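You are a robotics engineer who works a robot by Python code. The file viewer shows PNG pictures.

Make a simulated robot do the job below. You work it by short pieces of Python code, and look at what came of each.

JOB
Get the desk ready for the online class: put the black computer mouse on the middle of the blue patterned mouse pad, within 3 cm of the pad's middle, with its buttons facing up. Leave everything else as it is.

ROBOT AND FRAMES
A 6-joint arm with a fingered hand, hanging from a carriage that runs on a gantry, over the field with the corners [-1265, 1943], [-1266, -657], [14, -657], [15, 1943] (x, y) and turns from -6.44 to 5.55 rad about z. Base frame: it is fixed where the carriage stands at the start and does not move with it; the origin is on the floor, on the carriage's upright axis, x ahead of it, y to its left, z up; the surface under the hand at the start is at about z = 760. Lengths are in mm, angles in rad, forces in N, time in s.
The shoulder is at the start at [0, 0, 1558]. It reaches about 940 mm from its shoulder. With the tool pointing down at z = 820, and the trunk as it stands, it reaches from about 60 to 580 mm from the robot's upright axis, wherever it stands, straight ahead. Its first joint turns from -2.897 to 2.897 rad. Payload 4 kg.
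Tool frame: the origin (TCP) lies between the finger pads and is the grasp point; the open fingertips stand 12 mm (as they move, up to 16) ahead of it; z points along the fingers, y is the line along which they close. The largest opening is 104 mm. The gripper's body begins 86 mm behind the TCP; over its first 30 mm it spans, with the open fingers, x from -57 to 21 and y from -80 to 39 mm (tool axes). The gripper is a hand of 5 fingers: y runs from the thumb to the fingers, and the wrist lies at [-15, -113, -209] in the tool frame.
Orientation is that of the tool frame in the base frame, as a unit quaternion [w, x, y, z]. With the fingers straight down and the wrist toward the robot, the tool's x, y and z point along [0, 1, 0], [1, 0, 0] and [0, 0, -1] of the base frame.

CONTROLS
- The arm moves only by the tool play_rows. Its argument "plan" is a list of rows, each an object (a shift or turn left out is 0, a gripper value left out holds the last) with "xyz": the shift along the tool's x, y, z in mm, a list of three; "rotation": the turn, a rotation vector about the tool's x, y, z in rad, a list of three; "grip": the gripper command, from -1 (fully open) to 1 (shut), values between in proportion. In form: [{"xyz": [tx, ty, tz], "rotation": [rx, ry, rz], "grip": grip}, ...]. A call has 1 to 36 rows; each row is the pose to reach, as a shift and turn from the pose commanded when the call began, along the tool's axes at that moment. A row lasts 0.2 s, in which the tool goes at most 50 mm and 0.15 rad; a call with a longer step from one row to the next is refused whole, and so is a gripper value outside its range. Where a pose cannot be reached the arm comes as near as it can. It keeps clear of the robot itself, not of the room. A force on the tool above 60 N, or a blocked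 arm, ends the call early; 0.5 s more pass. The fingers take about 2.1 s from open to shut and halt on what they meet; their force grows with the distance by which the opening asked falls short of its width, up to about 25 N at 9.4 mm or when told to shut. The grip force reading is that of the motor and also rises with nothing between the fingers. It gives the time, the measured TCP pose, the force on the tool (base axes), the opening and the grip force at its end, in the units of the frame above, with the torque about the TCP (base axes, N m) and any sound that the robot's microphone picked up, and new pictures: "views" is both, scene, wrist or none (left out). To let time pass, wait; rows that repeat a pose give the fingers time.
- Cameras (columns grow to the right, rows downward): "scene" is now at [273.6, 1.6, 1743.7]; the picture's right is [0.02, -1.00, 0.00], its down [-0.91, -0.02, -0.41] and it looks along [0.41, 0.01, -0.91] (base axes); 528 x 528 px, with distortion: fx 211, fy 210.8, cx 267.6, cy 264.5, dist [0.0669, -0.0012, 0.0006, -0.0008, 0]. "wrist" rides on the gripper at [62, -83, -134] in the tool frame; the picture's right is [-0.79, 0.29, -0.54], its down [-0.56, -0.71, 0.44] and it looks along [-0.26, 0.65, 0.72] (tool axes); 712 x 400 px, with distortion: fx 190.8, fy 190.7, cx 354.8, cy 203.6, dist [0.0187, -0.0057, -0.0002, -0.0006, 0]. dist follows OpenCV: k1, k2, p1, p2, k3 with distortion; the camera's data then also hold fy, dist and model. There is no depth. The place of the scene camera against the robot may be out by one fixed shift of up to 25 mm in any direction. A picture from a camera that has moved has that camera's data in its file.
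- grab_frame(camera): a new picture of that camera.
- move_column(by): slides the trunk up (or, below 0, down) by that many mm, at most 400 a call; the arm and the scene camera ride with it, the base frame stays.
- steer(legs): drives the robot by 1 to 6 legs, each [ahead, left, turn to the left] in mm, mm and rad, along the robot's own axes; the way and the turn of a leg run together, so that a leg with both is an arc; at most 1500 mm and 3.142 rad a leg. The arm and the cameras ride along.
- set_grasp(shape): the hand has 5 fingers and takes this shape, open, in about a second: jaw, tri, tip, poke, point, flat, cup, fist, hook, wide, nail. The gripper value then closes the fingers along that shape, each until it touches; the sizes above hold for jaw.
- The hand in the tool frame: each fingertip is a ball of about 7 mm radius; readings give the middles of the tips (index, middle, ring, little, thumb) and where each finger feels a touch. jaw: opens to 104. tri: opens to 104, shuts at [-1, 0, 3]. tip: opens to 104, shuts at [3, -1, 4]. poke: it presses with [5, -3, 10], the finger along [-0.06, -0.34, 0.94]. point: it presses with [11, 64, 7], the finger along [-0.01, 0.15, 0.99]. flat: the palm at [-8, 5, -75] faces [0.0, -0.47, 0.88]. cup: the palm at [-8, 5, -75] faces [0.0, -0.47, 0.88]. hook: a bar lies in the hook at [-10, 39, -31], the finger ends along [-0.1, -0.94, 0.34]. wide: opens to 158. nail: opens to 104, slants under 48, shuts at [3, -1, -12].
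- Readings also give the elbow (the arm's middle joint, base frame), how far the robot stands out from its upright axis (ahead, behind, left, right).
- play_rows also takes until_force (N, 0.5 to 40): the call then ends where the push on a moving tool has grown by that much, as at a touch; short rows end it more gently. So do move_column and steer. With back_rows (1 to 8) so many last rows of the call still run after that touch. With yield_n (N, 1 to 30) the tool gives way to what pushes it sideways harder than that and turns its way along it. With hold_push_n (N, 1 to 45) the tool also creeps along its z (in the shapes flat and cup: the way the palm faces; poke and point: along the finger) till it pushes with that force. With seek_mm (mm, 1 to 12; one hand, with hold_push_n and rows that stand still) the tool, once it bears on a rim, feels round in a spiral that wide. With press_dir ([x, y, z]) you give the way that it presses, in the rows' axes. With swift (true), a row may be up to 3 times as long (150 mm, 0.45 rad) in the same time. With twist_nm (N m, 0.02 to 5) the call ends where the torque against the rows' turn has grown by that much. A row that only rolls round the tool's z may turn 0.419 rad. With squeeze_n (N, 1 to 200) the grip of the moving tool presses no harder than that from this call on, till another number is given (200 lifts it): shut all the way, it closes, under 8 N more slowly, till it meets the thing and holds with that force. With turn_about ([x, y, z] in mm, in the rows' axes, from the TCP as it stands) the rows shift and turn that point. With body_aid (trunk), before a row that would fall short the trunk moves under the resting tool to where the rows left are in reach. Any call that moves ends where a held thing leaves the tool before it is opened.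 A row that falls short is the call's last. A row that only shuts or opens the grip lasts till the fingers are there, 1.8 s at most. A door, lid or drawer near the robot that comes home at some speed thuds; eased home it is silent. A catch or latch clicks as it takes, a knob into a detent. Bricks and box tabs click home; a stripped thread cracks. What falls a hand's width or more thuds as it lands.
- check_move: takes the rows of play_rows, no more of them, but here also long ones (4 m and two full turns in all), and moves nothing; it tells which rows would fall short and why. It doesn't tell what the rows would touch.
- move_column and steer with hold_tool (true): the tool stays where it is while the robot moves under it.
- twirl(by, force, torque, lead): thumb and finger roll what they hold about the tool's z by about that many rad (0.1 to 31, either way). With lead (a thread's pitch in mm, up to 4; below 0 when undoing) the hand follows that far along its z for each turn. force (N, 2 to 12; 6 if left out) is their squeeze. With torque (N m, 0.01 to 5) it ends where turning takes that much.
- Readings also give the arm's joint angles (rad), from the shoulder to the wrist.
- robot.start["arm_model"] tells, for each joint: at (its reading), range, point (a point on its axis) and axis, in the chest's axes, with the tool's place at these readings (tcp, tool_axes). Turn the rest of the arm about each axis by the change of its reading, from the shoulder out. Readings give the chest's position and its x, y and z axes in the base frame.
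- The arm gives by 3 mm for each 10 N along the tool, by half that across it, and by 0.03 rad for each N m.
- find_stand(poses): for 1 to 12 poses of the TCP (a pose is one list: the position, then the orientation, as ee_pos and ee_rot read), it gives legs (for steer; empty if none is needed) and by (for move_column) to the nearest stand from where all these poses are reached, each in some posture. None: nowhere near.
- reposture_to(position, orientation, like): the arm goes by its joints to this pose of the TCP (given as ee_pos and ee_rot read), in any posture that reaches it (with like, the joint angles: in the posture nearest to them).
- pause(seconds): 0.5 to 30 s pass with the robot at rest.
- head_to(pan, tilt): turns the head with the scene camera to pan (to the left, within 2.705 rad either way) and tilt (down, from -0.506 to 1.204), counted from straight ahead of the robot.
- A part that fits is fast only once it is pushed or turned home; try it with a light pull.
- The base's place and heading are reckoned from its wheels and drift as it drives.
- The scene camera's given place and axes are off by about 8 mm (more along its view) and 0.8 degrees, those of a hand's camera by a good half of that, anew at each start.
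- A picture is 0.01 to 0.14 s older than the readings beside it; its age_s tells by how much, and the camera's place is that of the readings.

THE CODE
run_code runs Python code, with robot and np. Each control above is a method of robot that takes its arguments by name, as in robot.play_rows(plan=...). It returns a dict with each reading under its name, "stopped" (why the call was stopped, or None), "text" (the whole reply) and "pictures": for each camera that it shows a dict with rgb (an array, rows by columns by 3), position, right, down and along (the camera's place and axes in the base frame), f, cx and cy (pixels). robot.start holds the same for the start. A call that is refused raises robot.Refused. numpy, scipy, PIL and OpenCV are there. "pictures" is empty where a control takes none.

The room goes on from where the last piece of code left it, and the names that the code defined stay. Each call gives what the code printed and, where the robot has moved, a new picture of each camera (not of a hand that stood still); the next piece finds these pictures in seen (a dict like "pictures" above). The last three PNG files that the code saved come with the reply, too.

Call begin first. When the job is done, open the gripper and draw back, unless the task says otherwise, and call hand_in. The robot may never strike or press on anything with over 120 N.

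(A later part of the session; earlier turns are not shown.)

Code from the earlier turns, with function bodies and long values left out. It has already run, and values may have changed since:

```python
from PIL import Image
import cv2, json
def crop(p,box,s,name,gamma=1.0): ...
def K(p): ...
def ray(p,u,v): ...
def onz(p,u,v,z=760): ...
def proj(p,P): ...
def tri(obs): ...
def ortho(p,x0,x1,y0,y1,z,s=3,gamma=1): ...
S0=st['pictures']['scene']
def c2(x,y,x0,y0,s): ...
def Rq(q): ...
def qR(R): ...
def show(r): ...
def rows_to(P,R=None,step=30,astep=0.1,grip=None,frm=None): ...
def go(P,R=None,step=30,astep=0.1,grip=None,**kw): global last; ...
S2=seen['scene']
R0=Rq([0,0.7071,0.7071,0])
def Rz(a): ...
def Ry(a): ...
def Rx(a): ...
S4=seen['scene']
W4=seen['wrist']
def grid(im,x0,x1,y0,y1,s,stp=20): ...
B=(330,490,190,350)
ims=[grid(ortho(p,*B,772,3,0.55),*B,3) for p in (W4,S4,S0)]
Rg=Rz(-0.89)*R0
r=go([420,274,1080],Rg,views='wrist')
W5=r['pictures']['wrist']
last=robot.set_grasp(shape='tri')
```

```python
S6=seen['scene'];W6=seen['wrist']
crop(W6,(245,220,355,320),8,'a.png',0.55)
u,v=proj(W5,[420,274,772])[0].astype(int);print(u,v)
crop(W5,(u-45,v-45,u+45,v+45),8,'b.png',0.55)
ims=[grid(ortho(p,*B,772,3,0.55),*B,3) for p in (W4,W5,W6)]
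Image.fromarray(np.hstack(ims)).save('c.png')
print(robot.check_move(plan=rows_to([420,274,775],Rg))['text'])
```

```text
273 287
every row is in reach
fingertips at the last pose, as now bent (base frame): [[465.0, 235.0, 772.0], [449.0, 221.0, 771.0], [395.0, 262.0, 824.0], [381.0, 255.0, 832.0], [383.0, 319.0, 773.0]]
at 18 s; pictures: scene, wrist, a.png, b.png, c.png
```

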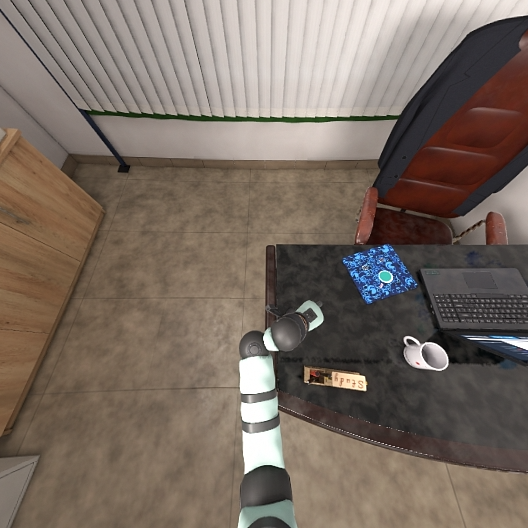

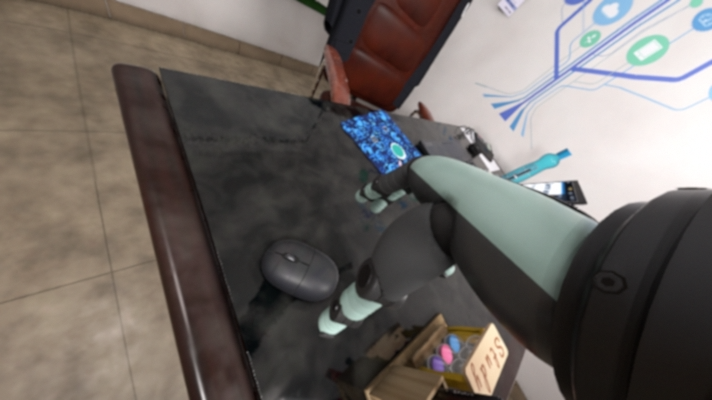

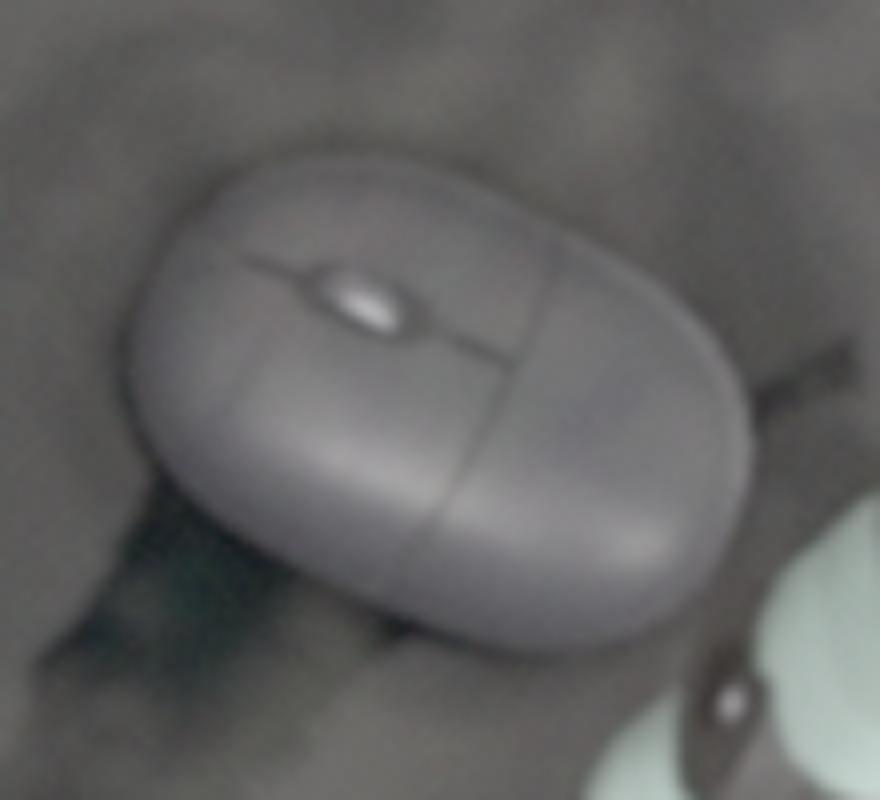

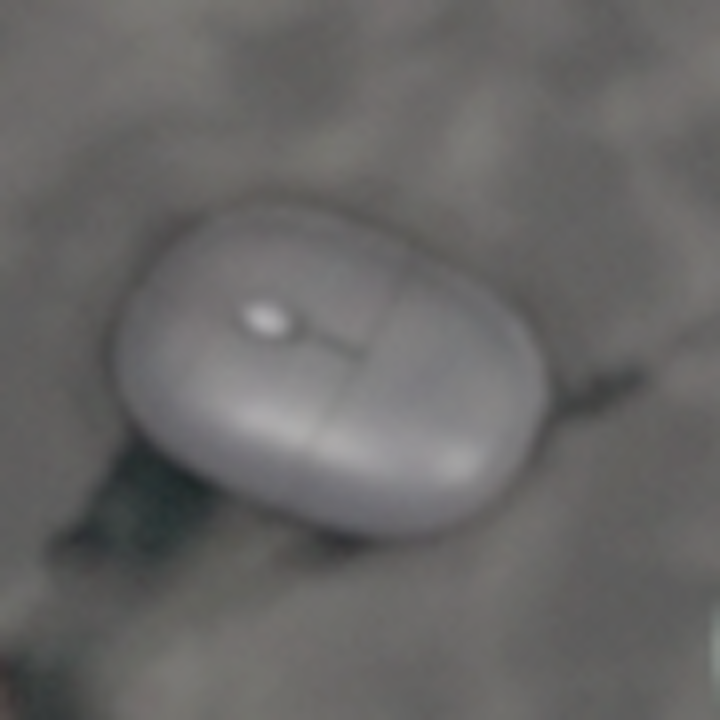

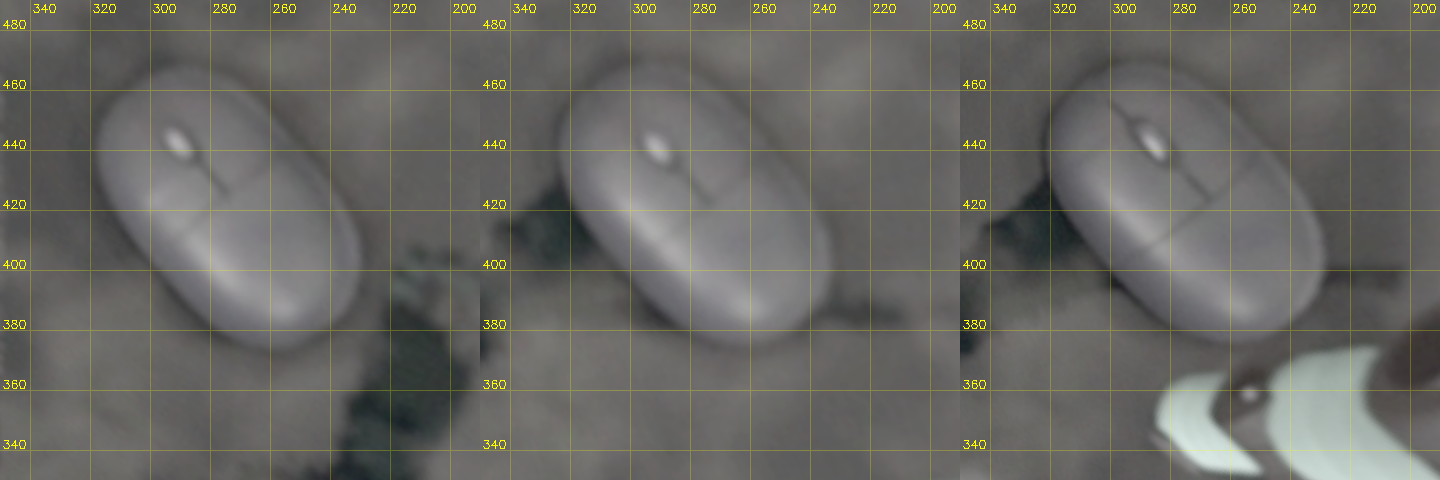

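```python
print('wheel',tri([(W4,*c2(372,307,170,220,8)),(W5,*c2(266,319,228,242,8)),(W6,*c2(365,305,245,220,8))]))
print('T',tri([(W4,*c2(424,393,170,220,8)),(W5,*c2(364,355,228,242,8)),(W6,*c2(519,365,245,220,8))]))
print('rim',onz(W6,225,275),onz(W6,245,345),onz(W4,160,280))
Rg=Rz(np.radians(40-90))*R0
r=go([421.5,276,815],Rg,step=20,until_force=5,views='both');show(r)
W7=r['pictures']['wrist']
crop(W7,(260,160,440,350),5,'a.png',0.6)
```

```text
wheel (array([440.5, 290.9, 781.9]), [array([-0.3, -0.3]), array([ 1.1, -0.7]), array([-1.,  1.])])
T (array([422.2, 274.3, 787.9]), [array([-0.5, -0.2]), array([ 1.3, -0.7]), array([-1.1,  0.9])])
rim [453.2 354.2 760. ] [378.3 355.  760. ] [395.9 353.5 760. ]
  stopped None
  ee_pos [422.2, 275.8, 813.7]
  ee_rot [-0.002, 0.94, 0.342, -0.001]
  ft_force [0.0, -0.3, 0.2]
  opening 103.8
  grip_force 0.1
  joint angles [-0.08, 0.014, 0.0, 1.499, 0.895, -0.894, 0.073]
  elbow [40.1, 391.3, 1079.5]
  robot x, y, heading [-0.4, 390.5, 0.002]
  trunk travel left (down, up) [-403.0, 195.0]
at 21 s; pictures: scene, wrist, a.png
```

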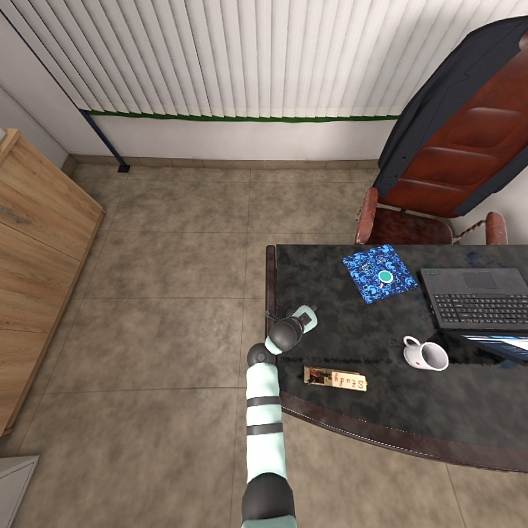

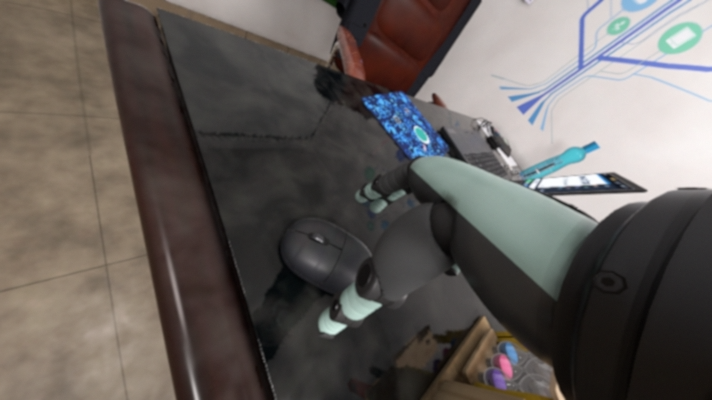

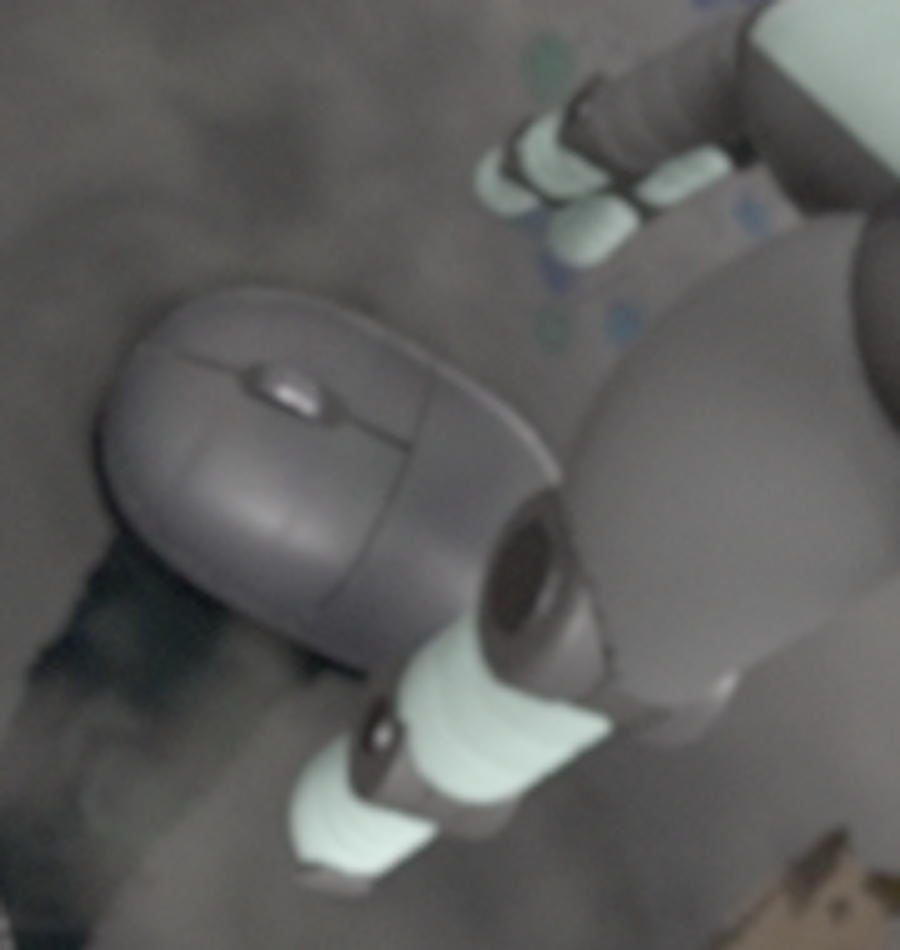

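```python
print('wheel',tri([(W4,*c2(372,307,170,220,8)),(W6,*c2(365,305,245,220,8)),(W7,*c2(295,395,260,160,5))]))
print('T',tri([(W4,*c2(424,393,170,220,8)),(W6,*c2(519,365,245,220,8)),(W7,*c2(412,447,260,160,5))]))
r=go([419.5,273,782],Rg,step=8,until_force=3);show(r)
if not r['stopped']:
    r=go([419.5,273,764],Rg,step=1.5,until_force=2.5,views='both');print(r['text'])
```

```text
wheel (array([440.9, 289.9, 782.7]), [array([ 0.4, -0.5]), array([-0.1,  0.3]), array([0.3, 0.7])])
T (array([422.7, 273.1, 787.7]), [array([ 0.4, -0.4]), array([-0.4,  0.2]), array([0.4, 0.6])])
  stopped None
  ee_pos [419.0, 273.6, 781.2]
  ee_rot [0.004, 0.94, 0.342, 0.002]
  ft_force [0.6, 0.3, -0.8]
  opening 103.8
  grip_force 0.2
  joint angles [-0.058, 0.009, 0.0, 1.396, 0.784, -0.806, 0.192]
  elbow [38.2, 393.4, 1078.0]
  robot x, y, heading [-0.4, 390.5, 0.002]
  trunk travel left (down, up) [-403.0, 195.0]
time_s: 25.5
ee_pos: [420.4, 272.3, 770.1]
ee_rot: [0.004, 0.94, 0.342, -0.001]
ft_force: [-0.2, 0.0, 1.2]
wrist_torque: [-0.08, 0.01, -0.03]
opening: 103.8
grip_force: 0.0
shape: tri
fingertips: [[10.5, 58.3, 3.4], [-10.1, 59.5, 3.9], [-26.2, -7.1, -54.5], [-41.8, -10.4, -61.8], [0.5, -60.0, 2.1]]
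touch: [-, [-9.6, 62.0, 11.2], -, -, -]
joint angles: [-0.047, 0.019, 0.0, 1.347, 0.752, -0.784, 0.223]
elbow: [43.2, 391.3, 1080.7]
joints allow a turn about the tool's z of: [1.222, -2.269]
trunk travel left (down, up): [-403.0, 195.0]
robot x, y, heading: [-0.3, 390.5, 0.002]
stands out: [478.0, 94.0, 94.0, 186.0]
chest position: [0.3, 388.5, 1452.2]
chest axes: [[1.0, 0.001, 0.0], [-0.001, 1.0, 0.0], [0.0, 0.0, 1.0]]
head pan, tilt: [0.021, 1.154]
stopped in row 10: the force on the tool changed by as much as was asked; the commanded pose now lies on the row's line, as far along as the tool got
at 26 s; pictures: scene, wrist
```

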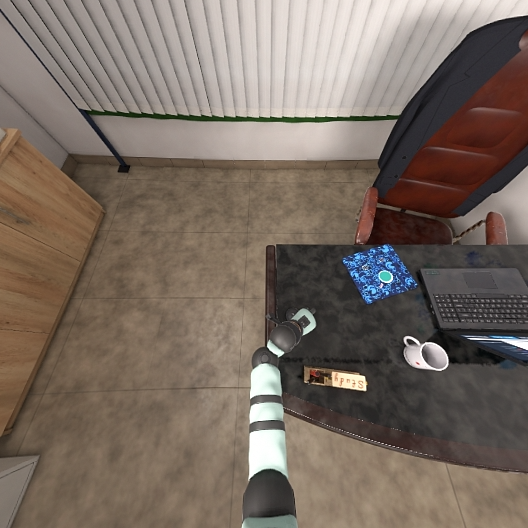

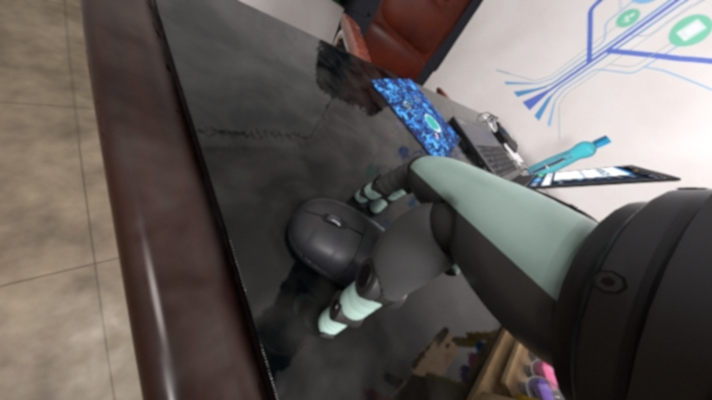

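```python
r=go([420,273,776],Rg,step=6);show(r)
z=[0,0,0]
last=robot.play_rows(plan=[{'grip':-0.8},{'grip':-0.6},{'grip':-0.5},{'grip':-0.5}],squeeze_n=10);print(last['text'])
last=robot.play_rows(plan=[{'grip':1},{'grip':1},{'grip':1}],squeeze_n=10,views='both');print(last['text'])
W8=last['pictures']['wrist']
crop(W8,(260,160,440,350),5,'a.png',0.6)
```

```text
stopped None
  ee_pos [417.9, 272.6, 778.6]
  ee_rot [-0.001, 0.94, 0.342, 0.001]
  ft_force [-0.4, -1.6, 0.2]
  opening 103.7
  grip_force 0.0
  joint angles [-0.045, 0.01, 0.0, 1.382, 0.757, -0.806, 0.209]
  elbow [38.7, 391.6, 1075.5]
  robot x, y, heading [-0.4, 390.5, 0.002]
  trunk travel left (down, up) [-403.0, 195.0]
time_s: 28.0
ee_pos: [418.0, 272.6, 778.5]
ee_rot: [-0.001, 0.94, 0.342, 0.001]
ft_force: [0.0, -0.8, -0.9]
mean force: [-0.13, -0.05, 0.27]
wrist_torque: [0.01, 0.01, 0.0]
opening: 79.8
grip_force: 0.0
shape: tri
fingertips: [[10.7, 44.0, 4.0], [-10.1, 45.9, 4.1], [-26.2, -7.1, -54.5], [-41.8, -10.4, -61.8], [0.5, -47.1, 2.8]]
joint angles: [-0.045, 0.01, 0.0, 1.381, 0.757, -0.806, 0.209]
elbow: [40.9, 390.6, 1076.9]
joints allow a turn about the tool's z of: [1.222, -2.269]
trunk travel left (down, up): [-403.0, 195.0]
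robot x, y, heading: [-0.4, 390.5, 0.002]
stands out: [472.0, 94.0, 94.0, 184.0]
chest position: [0.2, 388.5, 1452.2]
chest axes: [[1.0, 0.001, 0.0], [-0.001, 1.0, 0.0], [0.0, 0.0, 1.0]]
head pan, tilt: [0.021, 1.154]
time_s: 30.2
ee_pos: [418.1, 272.6, 778.5]
ee_rot: [-0.001, 0.94, 0.342, 0.001]
ft_force: [0.4, 0.2, -0.4]
mean force: [-0.04, -0.21, 0.01]
wrist_torque: [-0.01, -0.01, -0.02]
opening: 53.6
grip_force: 10.5
shape: tri
fingertips: [[8.3, 31.3, 3.6], [-9.5, 31.0, 4.3], [-27.0, -7.1, -63.3], [-42.3, -10.3, -68.0], [0.1, -38.8, 2.9]]
touch: [[7.7, 25.9, 4.6], [-10.3, 25.5, 4.4], -, -, [0.0, -33.6, 4.5]]
joint angles: [-0.044, 0.01, 0.0, 1.381, 0.757, -0.806, 0.209]
elbow: [40.9, 390.6, 1076.9]
joints allow a turn about the tool's z of: [1.222, -2.269]
trunk travel left (down, up): [-403.0, 195.0]
robot x, y, heading: [-0.4, 390.5, 0.002]
stands out: [469.0, 94.0, 94.0, 178.0]
chest position: [0.3, 388.5, 1452.2]
chest axes: [[1.0, 0.001, 0.0], [-0.001, 1.0, 0.0], [0.0, 0.0, 1.0]]
head pan, tilt: [0.021, 1.154]
at 30 s; pictures: scene, wrist, a.png
```

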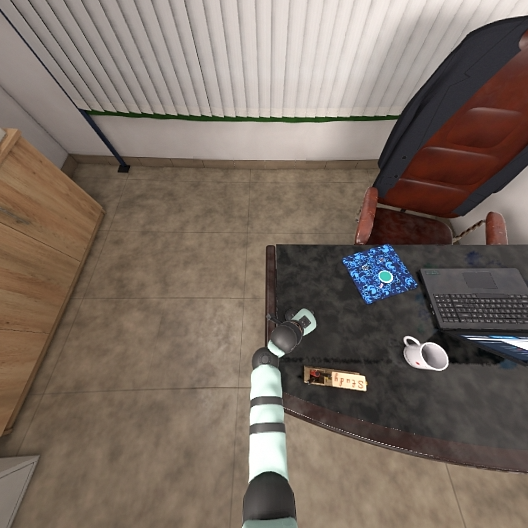

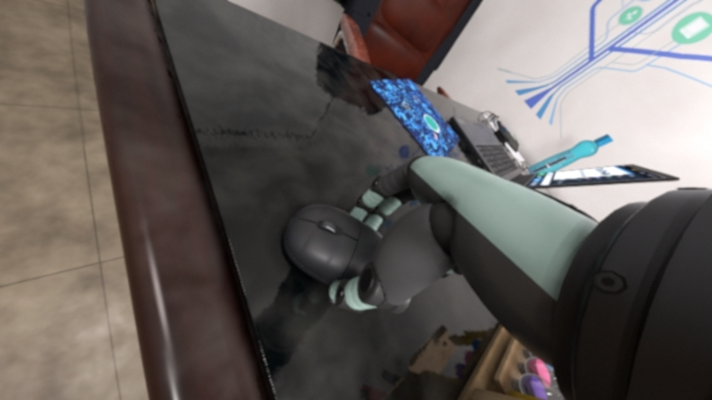

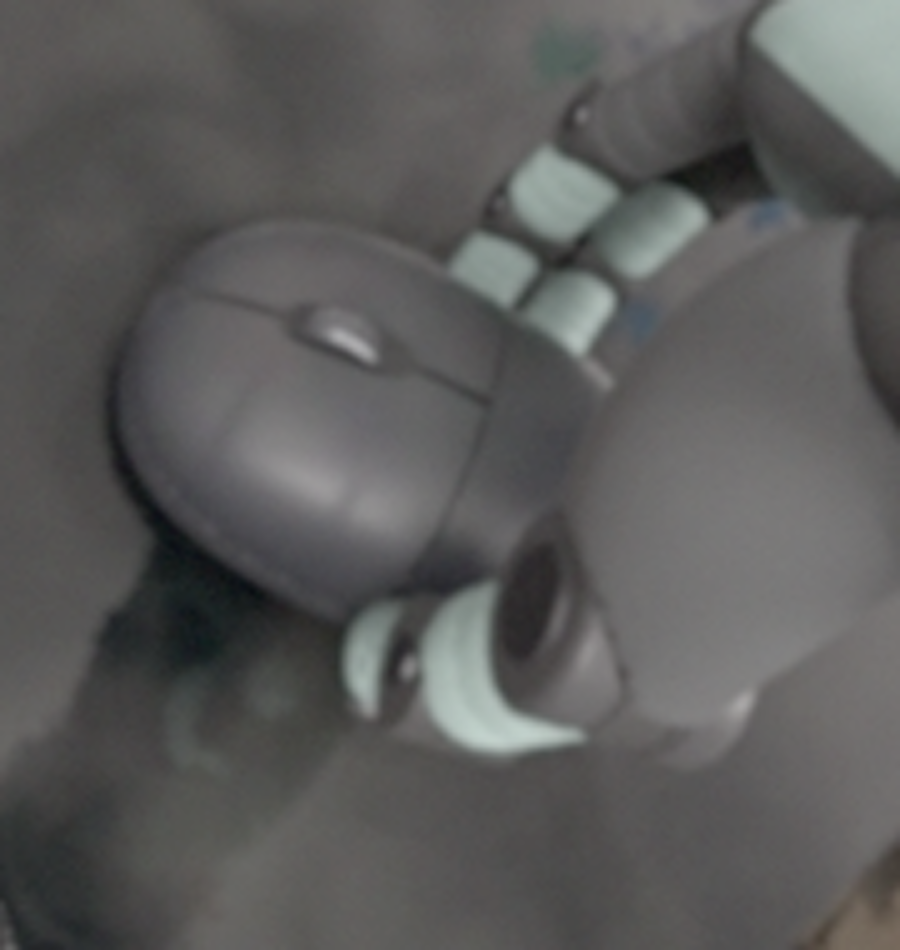

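```python
last=robot.play_rows(plan=[{'grip':-0.4},{'grip':-0.4},{'grip':-0.4}]);print(last['opening'],last['fingertips'])
r=go([418.0,274.5,772.5],Rg,step=1.5,until_force=3);show(r)
last=robot.play_rows(plan=[{'grip':1},{'grip':1},{'grip':1}],squeeze_n=11,views='wrist');print(last['text'])
```

```text
74.4 [[9.0, 42.6, 4.3], [-9.1, 43.5, 4.5], [-26.1, -7.3, -56.2], [-41.5, -9.9, -62.0], [0.0, -44.5, 3.2]]
  stopped None
  ee_pos [418.7, 272.6, 771.4]
  ee_rot [-0.001, 0.94, 0.342, 0.001]
  ft_force [0.0, -0.8, 1.9]
  opening 74.0
  grip_force 0.1
  joint angles [-0.047, 0.012, 0.0, 1.361, 0.749, -0.792, 0.227]
  elbow [41.8, 390.9, 1076.9]
  robot x, y, heading [-0.4, 390.5, 0.002]
  trunk travel left (down, up) [-403.0, 195.0]
time_s: 34.8
ee_pos: [418.6, 272.7, 771.2]
ee_rot: [-0.001, 0.94, 0.342, 0.002]
ft_force: [0.1, 0.1, 0.9]
mean force: [-0.04, -0.16, 1.28]
wrist_torque: [-0.04, -0.06, -0.02]
opening: 54.6
grip_force: 10.7
shape: tri
fingertips: [[8.9, 33.2, 4.0], [-9.4, 34.1, 4.1], [-25.5, -8.0, -59.7], [-42.0, -9.8, -65.4], [0.5, -37.5, 3.7]]
touch: [[8.2, 29.5, 6.6], [-9.5, 28.8, 4.4], -, -, [-0.6, -32.2, 4.1]]
joint angles: [-0.047, 0.012, 0.0, 1.361, 0.747, -0.792, 0.229]
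elbow: [41.8, 390.9, 1076.9]
joints allow a turn about the tool's z of: [1.222, -2.269]
trunk travel left (down, up): [-403.0, 195.0]
robot x, y, heading: [-0.4, 390.5, 0.002]
stands out: [469.0, 94.0, 94.0, 178.0]
chest position: [0.3, 388.5, 1452.2]
chest axes: [[1.0, 0.001, 0.0001], [-0.001, 1.0, -0.0001], [-0.0001, 0.0001, 1.0]]
head pan, tilt: [0.021, 1.154]
at 35 s; pictures: scene, wrist
```

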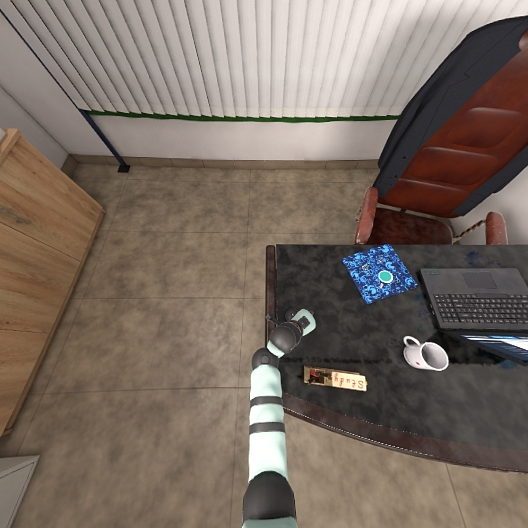

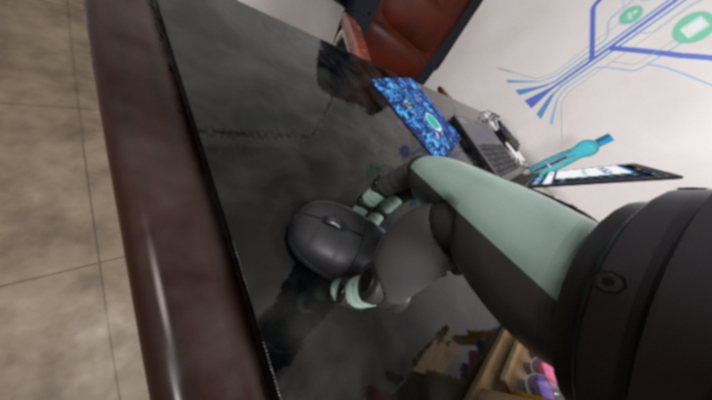

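```python
W9=seen['wrist']
r=go([418.6,272.7,792],Rg,step=4,views='wrist')
last=robot.pause(seconds=1);print(last['text'])
W10=robot.grab_frame(camera='wrist')['pictures']['wrist']
crop(np.hstack([W9['rgb'][160:350,260:440],W10['rgb'][160:350,260:440]]),(0,0,360,190),4,'a.png',0.6)
```

```text
time_s: 37.5
ee_pos: [419.9, 274.0, 794.6]
ee_rot: [-0.002, 0.94, 0.342, -0.003]
ft_force: [0.1, -0.5, 2.5]
mean force: [0.0, -0.6, 2.53]
wrist_torque: [0.05, 0.09, 0.02]
opening: 46.4
grip_force: 11.0
shape: tri
fingertips: [[8.2, 28.4, 3.7], [-10.1, 29.2, 2.6], [-26.4, -5.3, -65.5], [-43.5, -6.9, -69.6], [-0.7, -31.4, 2.7]]
touch: [[7.8, 26.8, 5.0], [-10.1, 25.3, 4.9], -, -, [0.3, -27.6, 4.6]]
joint angles: [-0.058, 0.012, 0.0, 1.44, 0.822, -0.857, 0.14]
elbow: [41.8, 390.9, 1076.9]
trunk travel left (down, up): [-403.0, 195.0]
robot x, y, heading: [-0.4, 390.5, 0.002]
stands out: [469.0, 94.0, 94.0, 177.0]
chest position: [0.3, 388.4, 1452.2]
chest axes: [[1.0, 0.001, 0.0001], [-0.001, 1.0, -0.0001], [-0.0001, 0.0001, 1.0]]
head pan, tilt: [0.021, 1.154]
at 38 s; pictures: scene, wrist, a.png
```

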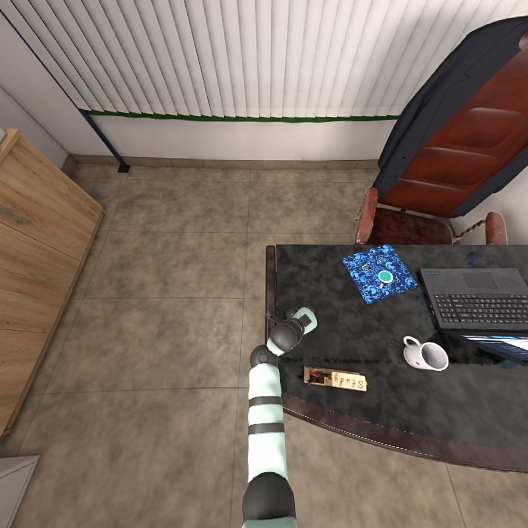

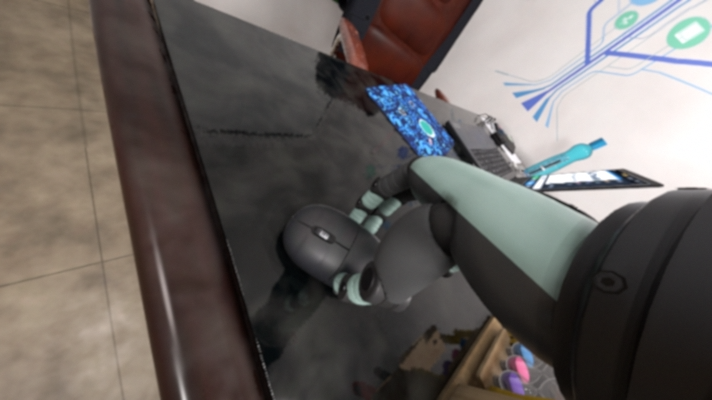

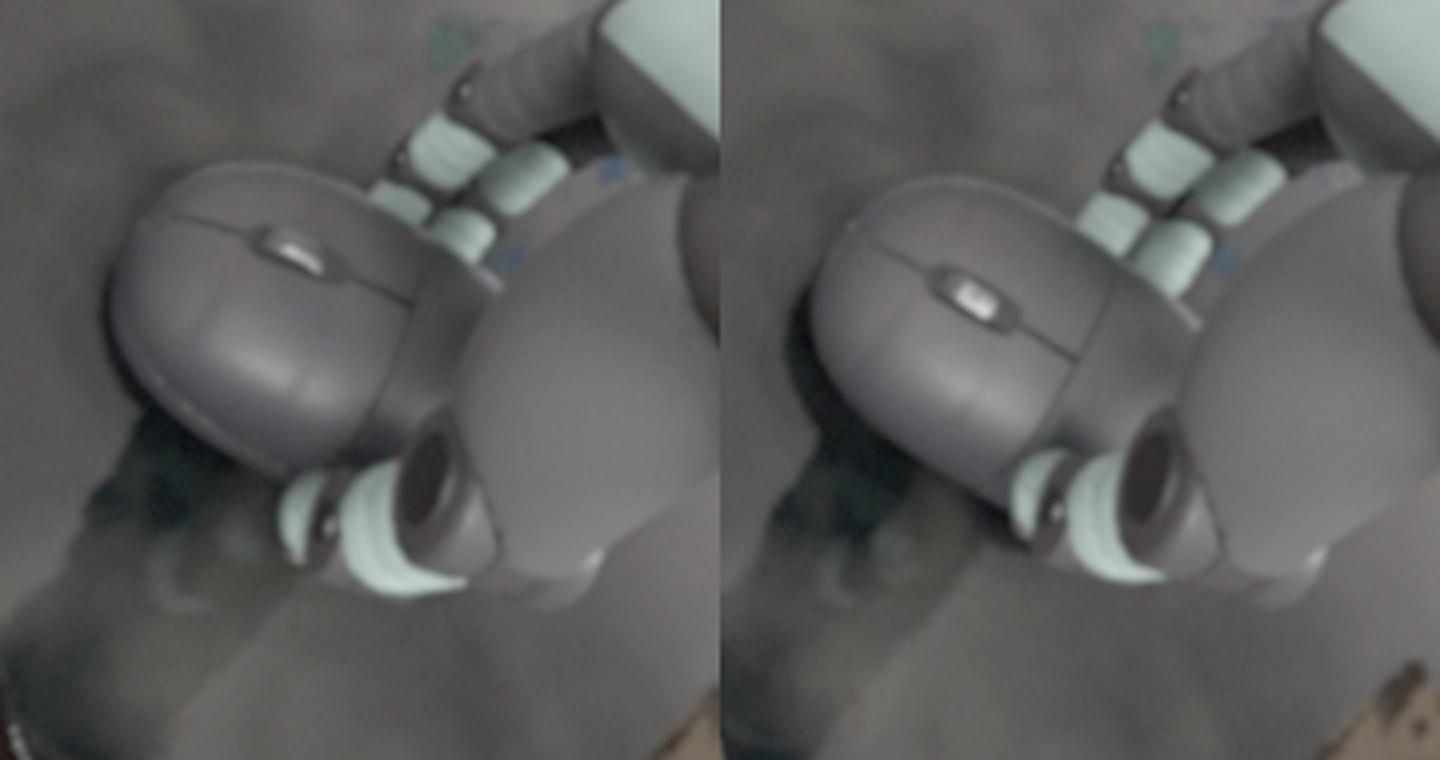

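```python
def brief(r):
    print('z',r['ee_pos'],'F',r.get('mean force',r['ft_force']),'T',r['wrist_torque'],'open',r['opening'],'gf',r['grip_force'],'stop',r['stopped'])
    ft=r['fingertips'];t=r.get('touch')
    print('    tips',ft[0],ft[1],ft[2],ft[4],'\n    touch',t)
last=robot.play_rows(plan=[{'grip':1},{'grip':1}],squeeze_n=4);brief(last)
for i in range(4):
    last=robot.play_rows(plan=[{'xyz':[0,0,2]},{'xyz':[0,0,4]}],until_force=6);brief(last)
    if last['stopped']:break
last=robot.play_rows(plan=[{'grip':g} for g in (0.0,-0.1,-0.2,-0.3,-0.4,-0.5,-0.6)],views='wrist');brief(last)
W11=last['pictures']['wrist']
crop(W11,(260,160,440,350),5,'a.png',0.6)
```

```text
z [419.9, 274.0, 794.6] F [-0.38, -0.52, 3.15] T [0.07, 0.03, 0.0] open 47.4 gf 4.7 stop None
    tips [8.3, 31.2, 3.9] [-9.3, 28.7, 4.1] [-26.4, -5.3, -65.5] [0.7, -32.3, 2.9] 
    touch [[7.8, 24.9, 4.0], [-9.6, 23.1, 6.1], None, None, [0.3, -28.7, 6.2]]
z [420.3, 272.8, 791.1] F [1.2, 0.0, 4.7] T [0.09, 0.09, 0.01] open 48.2 gf 4.2 stop None
    tips [8.0, 31.2, 4.1] [-10.2, 30.1, 4.2] [-26.4, -6.0, -63.0] [-0.2, -34.7, 3.2] 
    touch [[7.5, 26.3, 5.7], [-8.7, 24.6, 5.1], None, None, [0.0, -28.6, 6.1]]
z [419.5, 273.2, 787.0] F [0.7, -1.2, 4.4] T [0.08, 0.1, 0.01] open 50.0 gf 3.7 stop None
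    tips [7.9, 31.8, 3.9] [-10.0, 31.3, 4.2] [-26.4, -6.0, -63.0] [0.1, -35.5, 3.4] 
    touch [[7.7, 28.0, 5.2], [-9.5, 26.2, 5.5], None, None, [-0.3, -29.9, 4.9]]
z [419.2, 273.7, 781.1] F [0.0, 0.4, 3.7] T [0.11, 0.1, 0.01] open 51.2 gf 4.4 stop None
    tips [7.9, 31.8, 3.9] [-10.0, 31.3, 4.2] [-26.4, -6.0, -63.0] [-0.1, -37.1, 2.2] 
    touch [[7.7, 27.4, 6.7], [-10.1, 25.5, 4.5], None, None, [0.2, -32.0, 4.8]]
z [419.3, 274.4, 778.4] F [1.0, 0.5, 1.8] T [0.08, 0.1, -0.05] open 52.3 gf 4.2 stop None
    tips [7.9, 31.8, 3.9] [-9.9, 31.4, 4.4] [-26.4, -6.0, -63.0] [0.5, -38.3, 3.2] 
    touch [[8.3, 28.0, 4.8], [-10.6, 26.3, 4.3], None, None, [-0.2, -31.9, 4.4]]
z [418.0, 275.6, 776.4] F [-0.04, -0.1, 0.47] T [0.03, 0.02, -0.03] open 82.4 gf 0.1 stop None
    tips [9.4, 47.8, 4.8] [-9.6, 47.9, 4.2] [-26.6, -8.4, -55.4] [0.3, -49.9, 3.3] 
    touch None
at 44 s; pictures: scene, wrist, a.png
```

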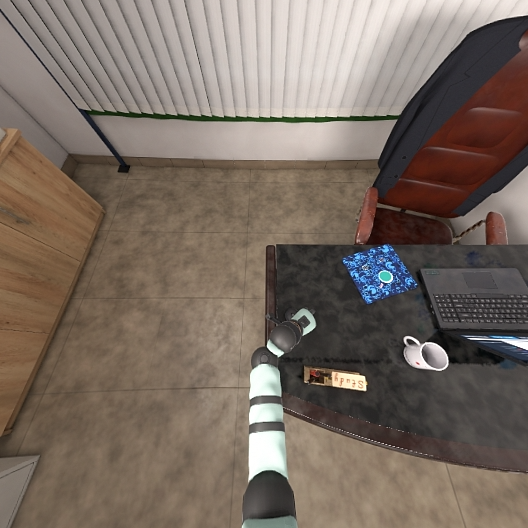

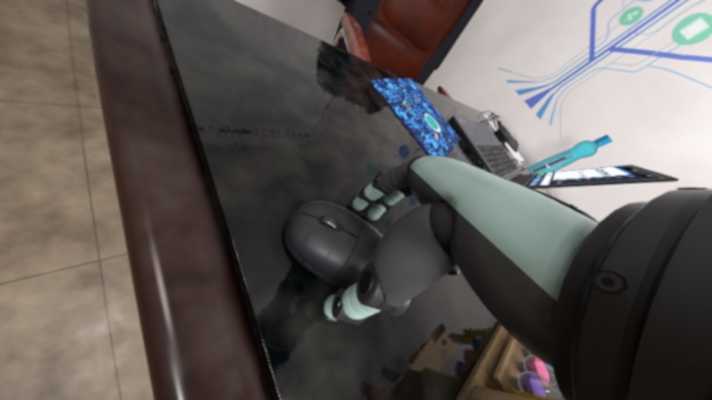

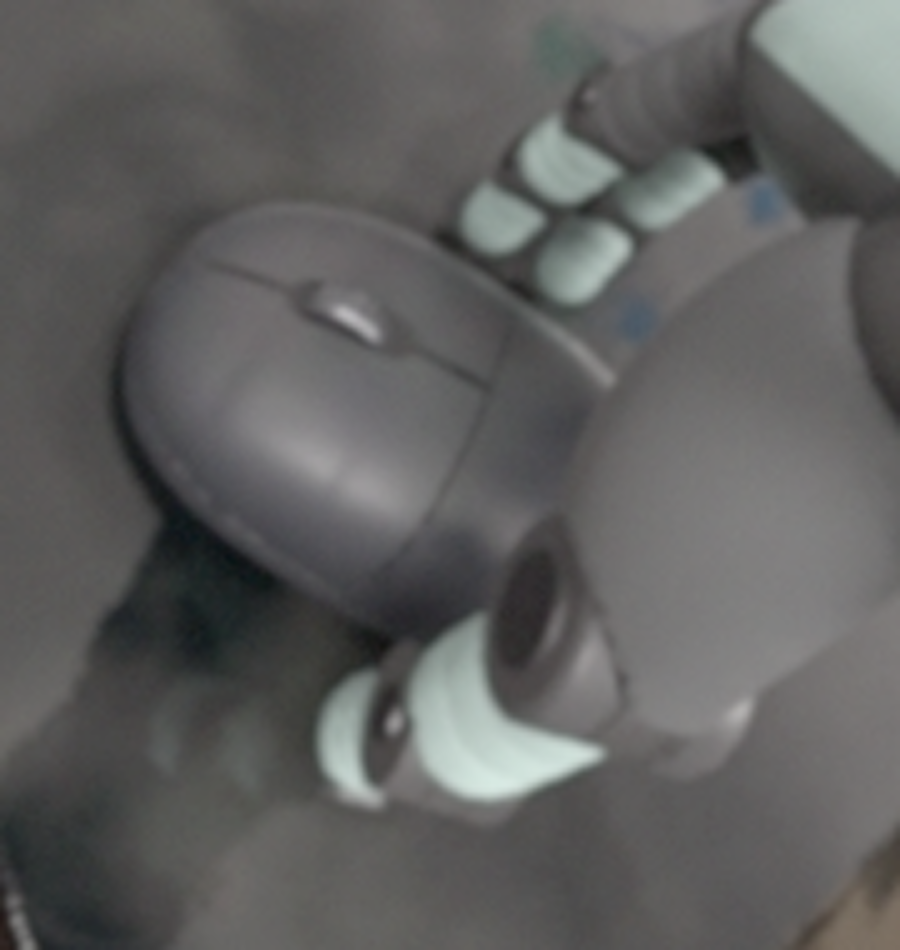

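```python
last=robot.play_rows(plan=[{'xyz':[0,0,1.0*i]} for i in range(1,10)],until_force=2);brief(last)
last=robot.play_rows(plan=[{'grip':1},{'grip':1},{'grip':1}],squeeze_n=5,views='wrist');brief(last)
last=robot.pause(seconds=1);brief(last)
ims=[robot.grab_frame(camera='wrist')['pictures']['wrist']['rgb'][170:330,270:420]]
for i in range(5):
    last=robot.play_rows(plan=[{'xyz':[0,0,-1]},{'xyz':[0,0,-2]},{'xyz':[0,0,-2]},{'xyz':[0,0,-2]},{'xyz':[0,0,-2]}],views='wrist');brief(last)
    ims.append(last['pictures']['wrist']['rgb'][170:330,270:420])
im=np.vstack([np.hstack(ims[:3]),np.hstack(ims[3:])])
crop(im,(0,0,450,320),3,'a.png',0.6)
```

```text
z [417.5, 274.3, 772.6] F [-0.3, -0.3, 0.8] T [-0.01, -0.03, 0.03] open 82.5 gf 0.1 stop stopped in row 7: the force on the tool changed by as much as was asked; the commanded pose now lies on the row's line, as far along as the tool got
    tips [9.4, 47.8, 4.8] [-10.6, 48.6, 4.9] [-26.6, -8.4, -55.4] [0.3, -49.9, 3.3] 
    touch [None, [-8.7, 49.4, 10.8], None, None, None]
z [417.6, 274.3, 773.0] F [-0.27, 0.04, 0.63] T [0.02, -0.02, -0.02] open 55.9 gf 4.6 stop None
    tips [9.6, 36.3, 4.4] [-9.3, 35.2, 5.0] [-26.1, -8.0, -60.3] [0.0, -35.5, 2.8] 
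    touch [[8.0, 31.5, 4.6], [-9.4, 31.3, 6.9], None, None, [-0.5, -30.4, 3.8]]
z [417.6, 274.2, 773.0] F [-0.02, 0.12, 1.11] T [-0.06, -0.04, -0.06] open 56.3 gf 5.2 stop None
    tips [9.4, 34.9, 4.6] [-9.3, 35.2, 5.0] [-26.8, -5.5, -64.4] [-0.6, -36.2, 2.5] 
    touch [[7.3, 29.7, 6.1], [-9.1, 31.0, 7.6], None, None, [-0.1, -31.0, 4.0]]
z [418.4, 274.9, 773.8] F [0.37, 0.06, -0.35] T [0.02, -0.02, 0.04] open 56.1 gf 5.1 stop None
    tips [9.4, 34.9, 4.6] [-9.3, 35.2, 5.0] [-26.8, -5.5, -64.4] [0.3, -35.9, 3.3] 
    touch [[9.0, 30.7, 5.6], [-8.6, 28.7, 5.4], None, None, [-0.6, -30.4, 4.2]]
z [419.7, 274.5, 774.8] F [-0.49, 0.0, -0.47] T [0.02, 0.0, 0.01] open 55.7 gf 4.8 stop None
    tips [9.4, 34.9, 4.6] [-9.3, 35.2, 5.0] [-26.8, -5.5, -64.4] [0.3, -35.9, 3.3] 
    touch [[8.5, 31.9, 5.2], [-9.1, 30.5, 5.2], None, None, [-0.2, -30.1, 4.1]]
z [417.9, 274.5, 778.0] F [-0.14, -0.46, -0.49] T [-0.02, 0.01, 0.01] open 56.7 gf 4.9 stop None
    tips [9.4, 34.9, 4.6] [-9.6, 33.5, 3.4] [-26.8, -5.5, -64.4] [0.9, -35.3, 2.8] 
    touch [[8.0, 29.5, 4.7], [-8.7, 28.5, 3.4], None, None, [1.2, -31.5, 4.1]]
z [418.6, 274.7, 779.7] F [0.03, 0.04, -0.66] T [-0.02, -0.02, 0.02] open 55.7 gf 5.3 stop None
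    tips [9.4, 34.9, 4.6] [-10.5, 34.8, 4.2] [-26.8, -5.5, -64.4] [-0.1, -36.0, 2.6] 
    touch [[9.0, 30.0, 5.3], [-8.5, 28.8, 2.9], None, None, [0.1, -30.1, 4.3]]
z [419.8, 275.0, 782.3] F [-0.21, -0.1, -0.67] T [0.0, 0.02, 0.03] open 55.7 gf 4.6 stop None
    tips [9.4, 34.9, 4.6] [-10.5, 34.8, 4.2] [-26.8, -5.5, -64.4] [-0.1, -36.0, 2.6] 
    touch [[9.1, 30.7, 5.0], [-8.7, 28.7, 4.4], None, None, [0.2, -30.2, 3.8]]
at 54 s; pictures: scene, wrist, a.png
```

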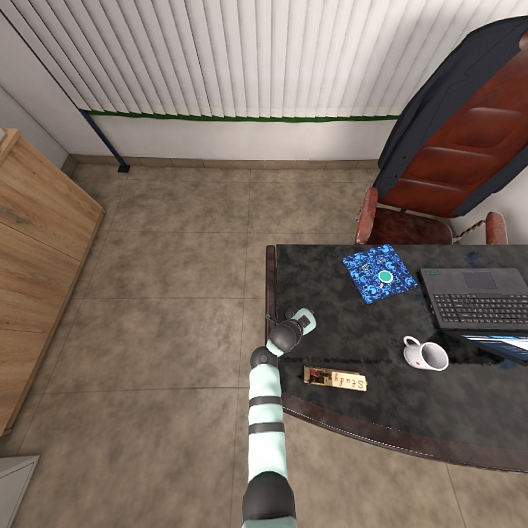

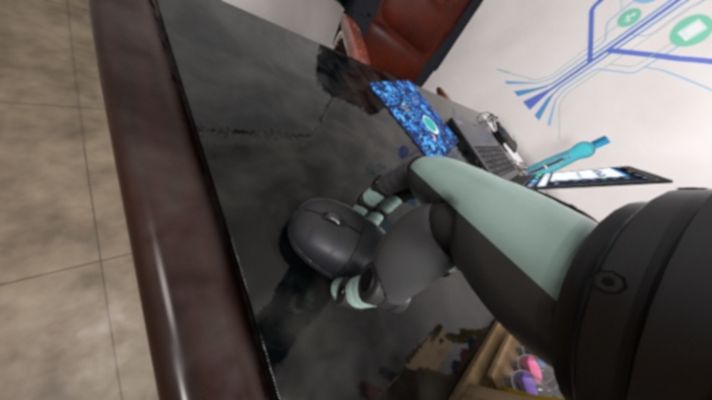

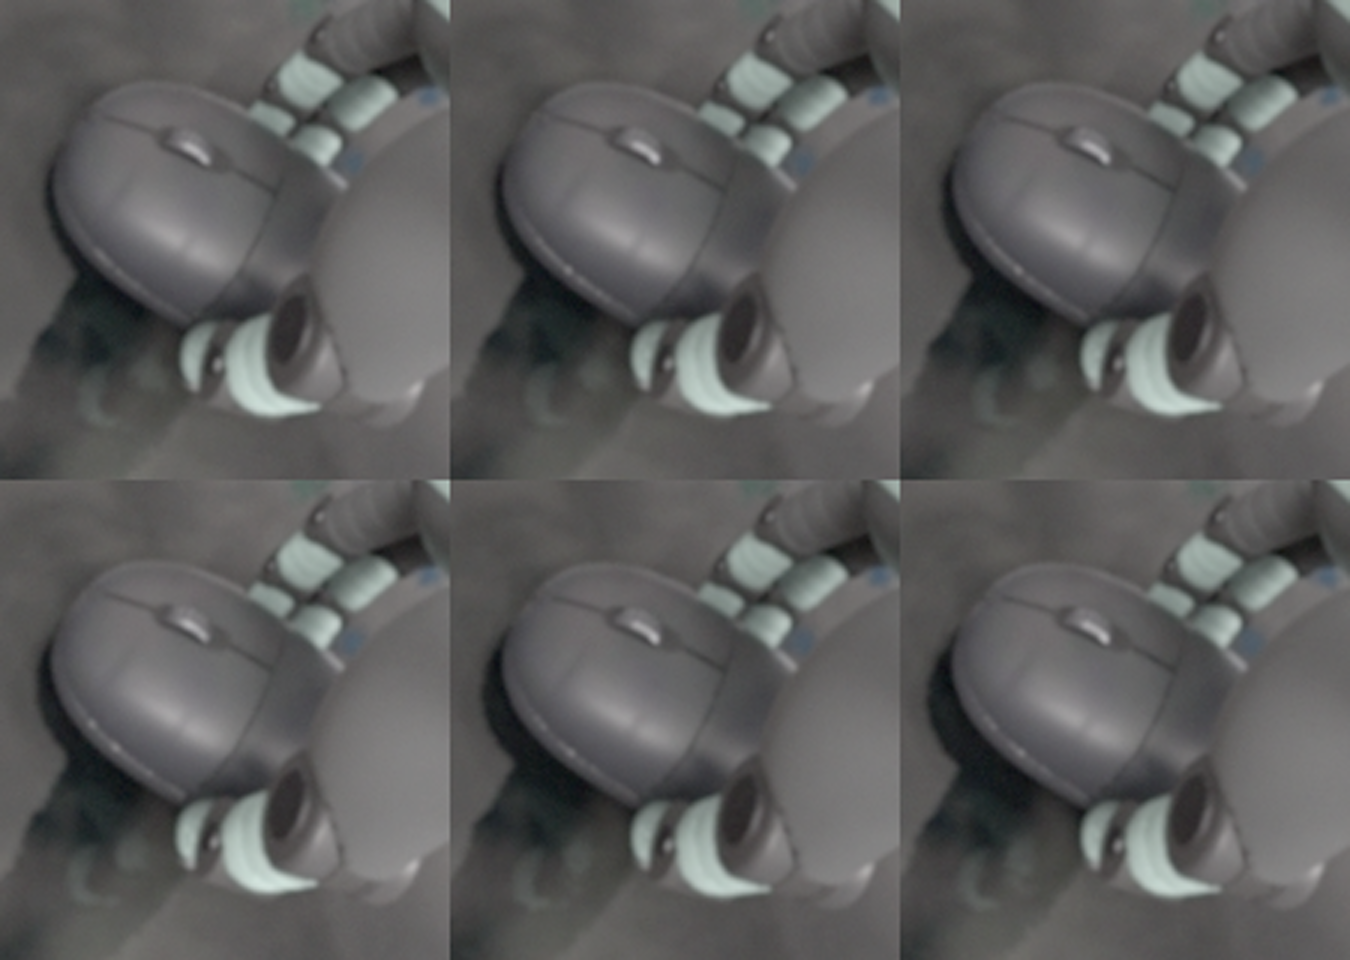

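```python
def wp(): return robot.grab_frame(camera='wrist')['pictures']['wrist']
ref=wp()
def slip(p):
    a=cv2.cvtColor(ref['rgb'],cv2.COLOR_RGB2GRAY).astype(np.float32);b=cv2.cvtColor(p['rgb'],cv2.COLOR_RGB2GRAY).astype(np.float32)
    t=cv2.resize(a[208:240,318:366],None,fx=4,fy=4,interpolation=cv2.INTER_CUBIC);s=cv2.resize(b[193:255,303:381],None,fx=4,fy=4,interpolation=cv2.INTER_CUBIC)
    m=cv2.matchTemplate(s,t,cv2.TM_CCOEFF_NORMED);_,v,_,l=cv2.minMaxLoc(m)
    return (l[0]/4-15,l[1]/4-15,round(v,2))
last=robot.pause(seconds=10);brief(last);print(slip(wp()))
last=robot.play_rows(plan=[{'xyz':[0,0,-2.0*i]} for i in range(1,11)]);brief(last);print(slip(wp()))
last=robot.pause(seconds=2);brief(last);print(slip(wp()))
print(robot.check_move(plan=rows_to([540,230,812],Rz(-0.4)*R0,step=6,astep=0.025))['text'])
```

```text
z [419.9, 275.0, 782.3] F [0.0, -0.05, -0.87] T [-0.01, 0.0, 0.01] open 55.5 gf 4.9 stop None
    tips [9.4, 34.9, 4.6] [-10.5, 34.8, 4.2] [-26.8, -5.5, -64.4] [-0.1, -36.0, 2.6] 
    touch [[9.2, 29.7, 4.5], [-8.9, 29.1, 3.7], None, None, [-0.2, -29.4, 5.1]]
(0.0, 0.0, 1.0)
z [418.6, 273.7, 802.1] F [0.4, -0.3, -0.3] T [-0.04, 0.0, 0.01] open 55.5 gf 5.0 stop None
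    tips [9.4, 34.9, 4.6] [-10.5, 34.8, 4.2] [-26.8, -5.5, -64.4] [-0.1, -36.0, 2.6] 
    touch [[8.4, 29.9, 5.1], [-8.1, 29.0, 4.3], None, None, [-0.6, -29.6, 3.6]]
(0.0, 0.0, 0.99)
z [418.3, 273.7, 801.9] F [0.09, 0.06, -0.73] T [0.0, -0.02, -0.03] open 55.5 gf 4.5 stop None
    tips [9.4, 34.9, 4.6] [-10.5, 34.8, 4.2] [-26.8, -5.5, -64.4] [-0.1, -36.0, 2.6] 
    touch [[9.1, 29.8, 5.4], [-9.0, 29.0, 3.7], None, None, [0.0, -30.1, 4.1]]
(0.0, 0.0, 0.99)
every row is in reach
fingertips at the last pose, as now bent (base frame): [[576.0, 226.0, 809.0], [569.0, 208.0, 809.0], [526.0, 208.0, 877.0], [517.0, 195.0, 882.0], [507.0, 245.0, 810.0]]
at 69 s; pictures: scene, wrist
```

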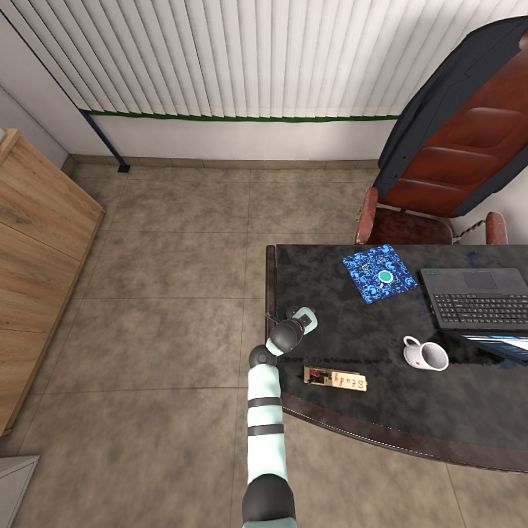

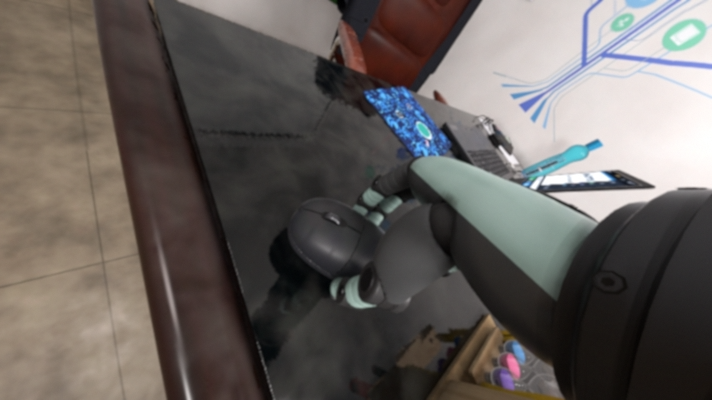

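```python
Rp=Rz(-0.4)*R0
r=go([540,215,806],Rp,step=5,astep=0.02);brief(r);print(slip(wp()));show(r)
if not r['stopped'] and r['opening']>54:
    last=robot.move_column(by=-110,hold_tool=True);brief(last);print(slip(wp()));show(last)
```

```text
z [540.6, 216.0, 806.1] F [-0.4, -0.9, -0.2] T [0.03, -0.02, -0.01] open 55.5 gf 5.6 stop None
    tips [9.4, 34.9, 4.6] [-10.5, 34.8, 4.2] [-26.8, -5.5, -64.4] [-0.1, -36.0, 2.6] 
    touch [[9.1, 31.6, 4.8], [-8.7, 29.2, 3.5], None, None, [-0.4, -29.2, 3.5]]
(-0.75, -0.25, 0.82)
  stopped None
  ee_pos [540.6, 216.0, 806.1]
  ee_rot [0.003, 0.834, 0.552, 0.002]
  ft_force [-0.4, -0.9, -0.2]
  opening 55.5
  grip_force 5.6
  joint angles [0.3, 0.276, 0.0, 1.143, 0.089, -0.77, 0.017]
  elbow [131.4, 346.5, 1098.6]
  robot x, y, heading [-0.4, 390.5, 0.002]
  trunk travel left (down, up) [-403.0, 195.0]
z [540.5, 215.5, 805.9] F [-0.5, -0.2, -1.1] T [0.02, 0.0, -0.02] open 55.6 gf 5.4 stop None
    tips [9.4, 34.9, 4.6] [-10.5, 34.8, 4.2] [-26.8, -5.5, -64.4] [-0.1, -36.0, 2.6] 
    touch [[8.7, 30.4, 3.8], [-8.8, 28.8, 4.0], None, None, [-0.2, -29.6, 3.6]]
(-0.75, -0.25, 0.82)
  stopped None
  ee_pos [540.5, 215.5, 805.9]
  ee_rot [0.001, 0.832, 0.555, -0.002]
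  ft_force [-0.5, -0.2, -1.1]
  opening 55.6
  grip_force 5.4
  joint angles [0.291, 0.251, 0.0, 1.513, 0.154, -1.119, -0.058]
  elbow [124.2, 352.4, 991.3]
  robot x, y, heading [-0.3, 390.5, 0.002]
  trunk travel left (down, up) [-293.0, 305.0]
at 77 s; pictures: scene, wrist
```

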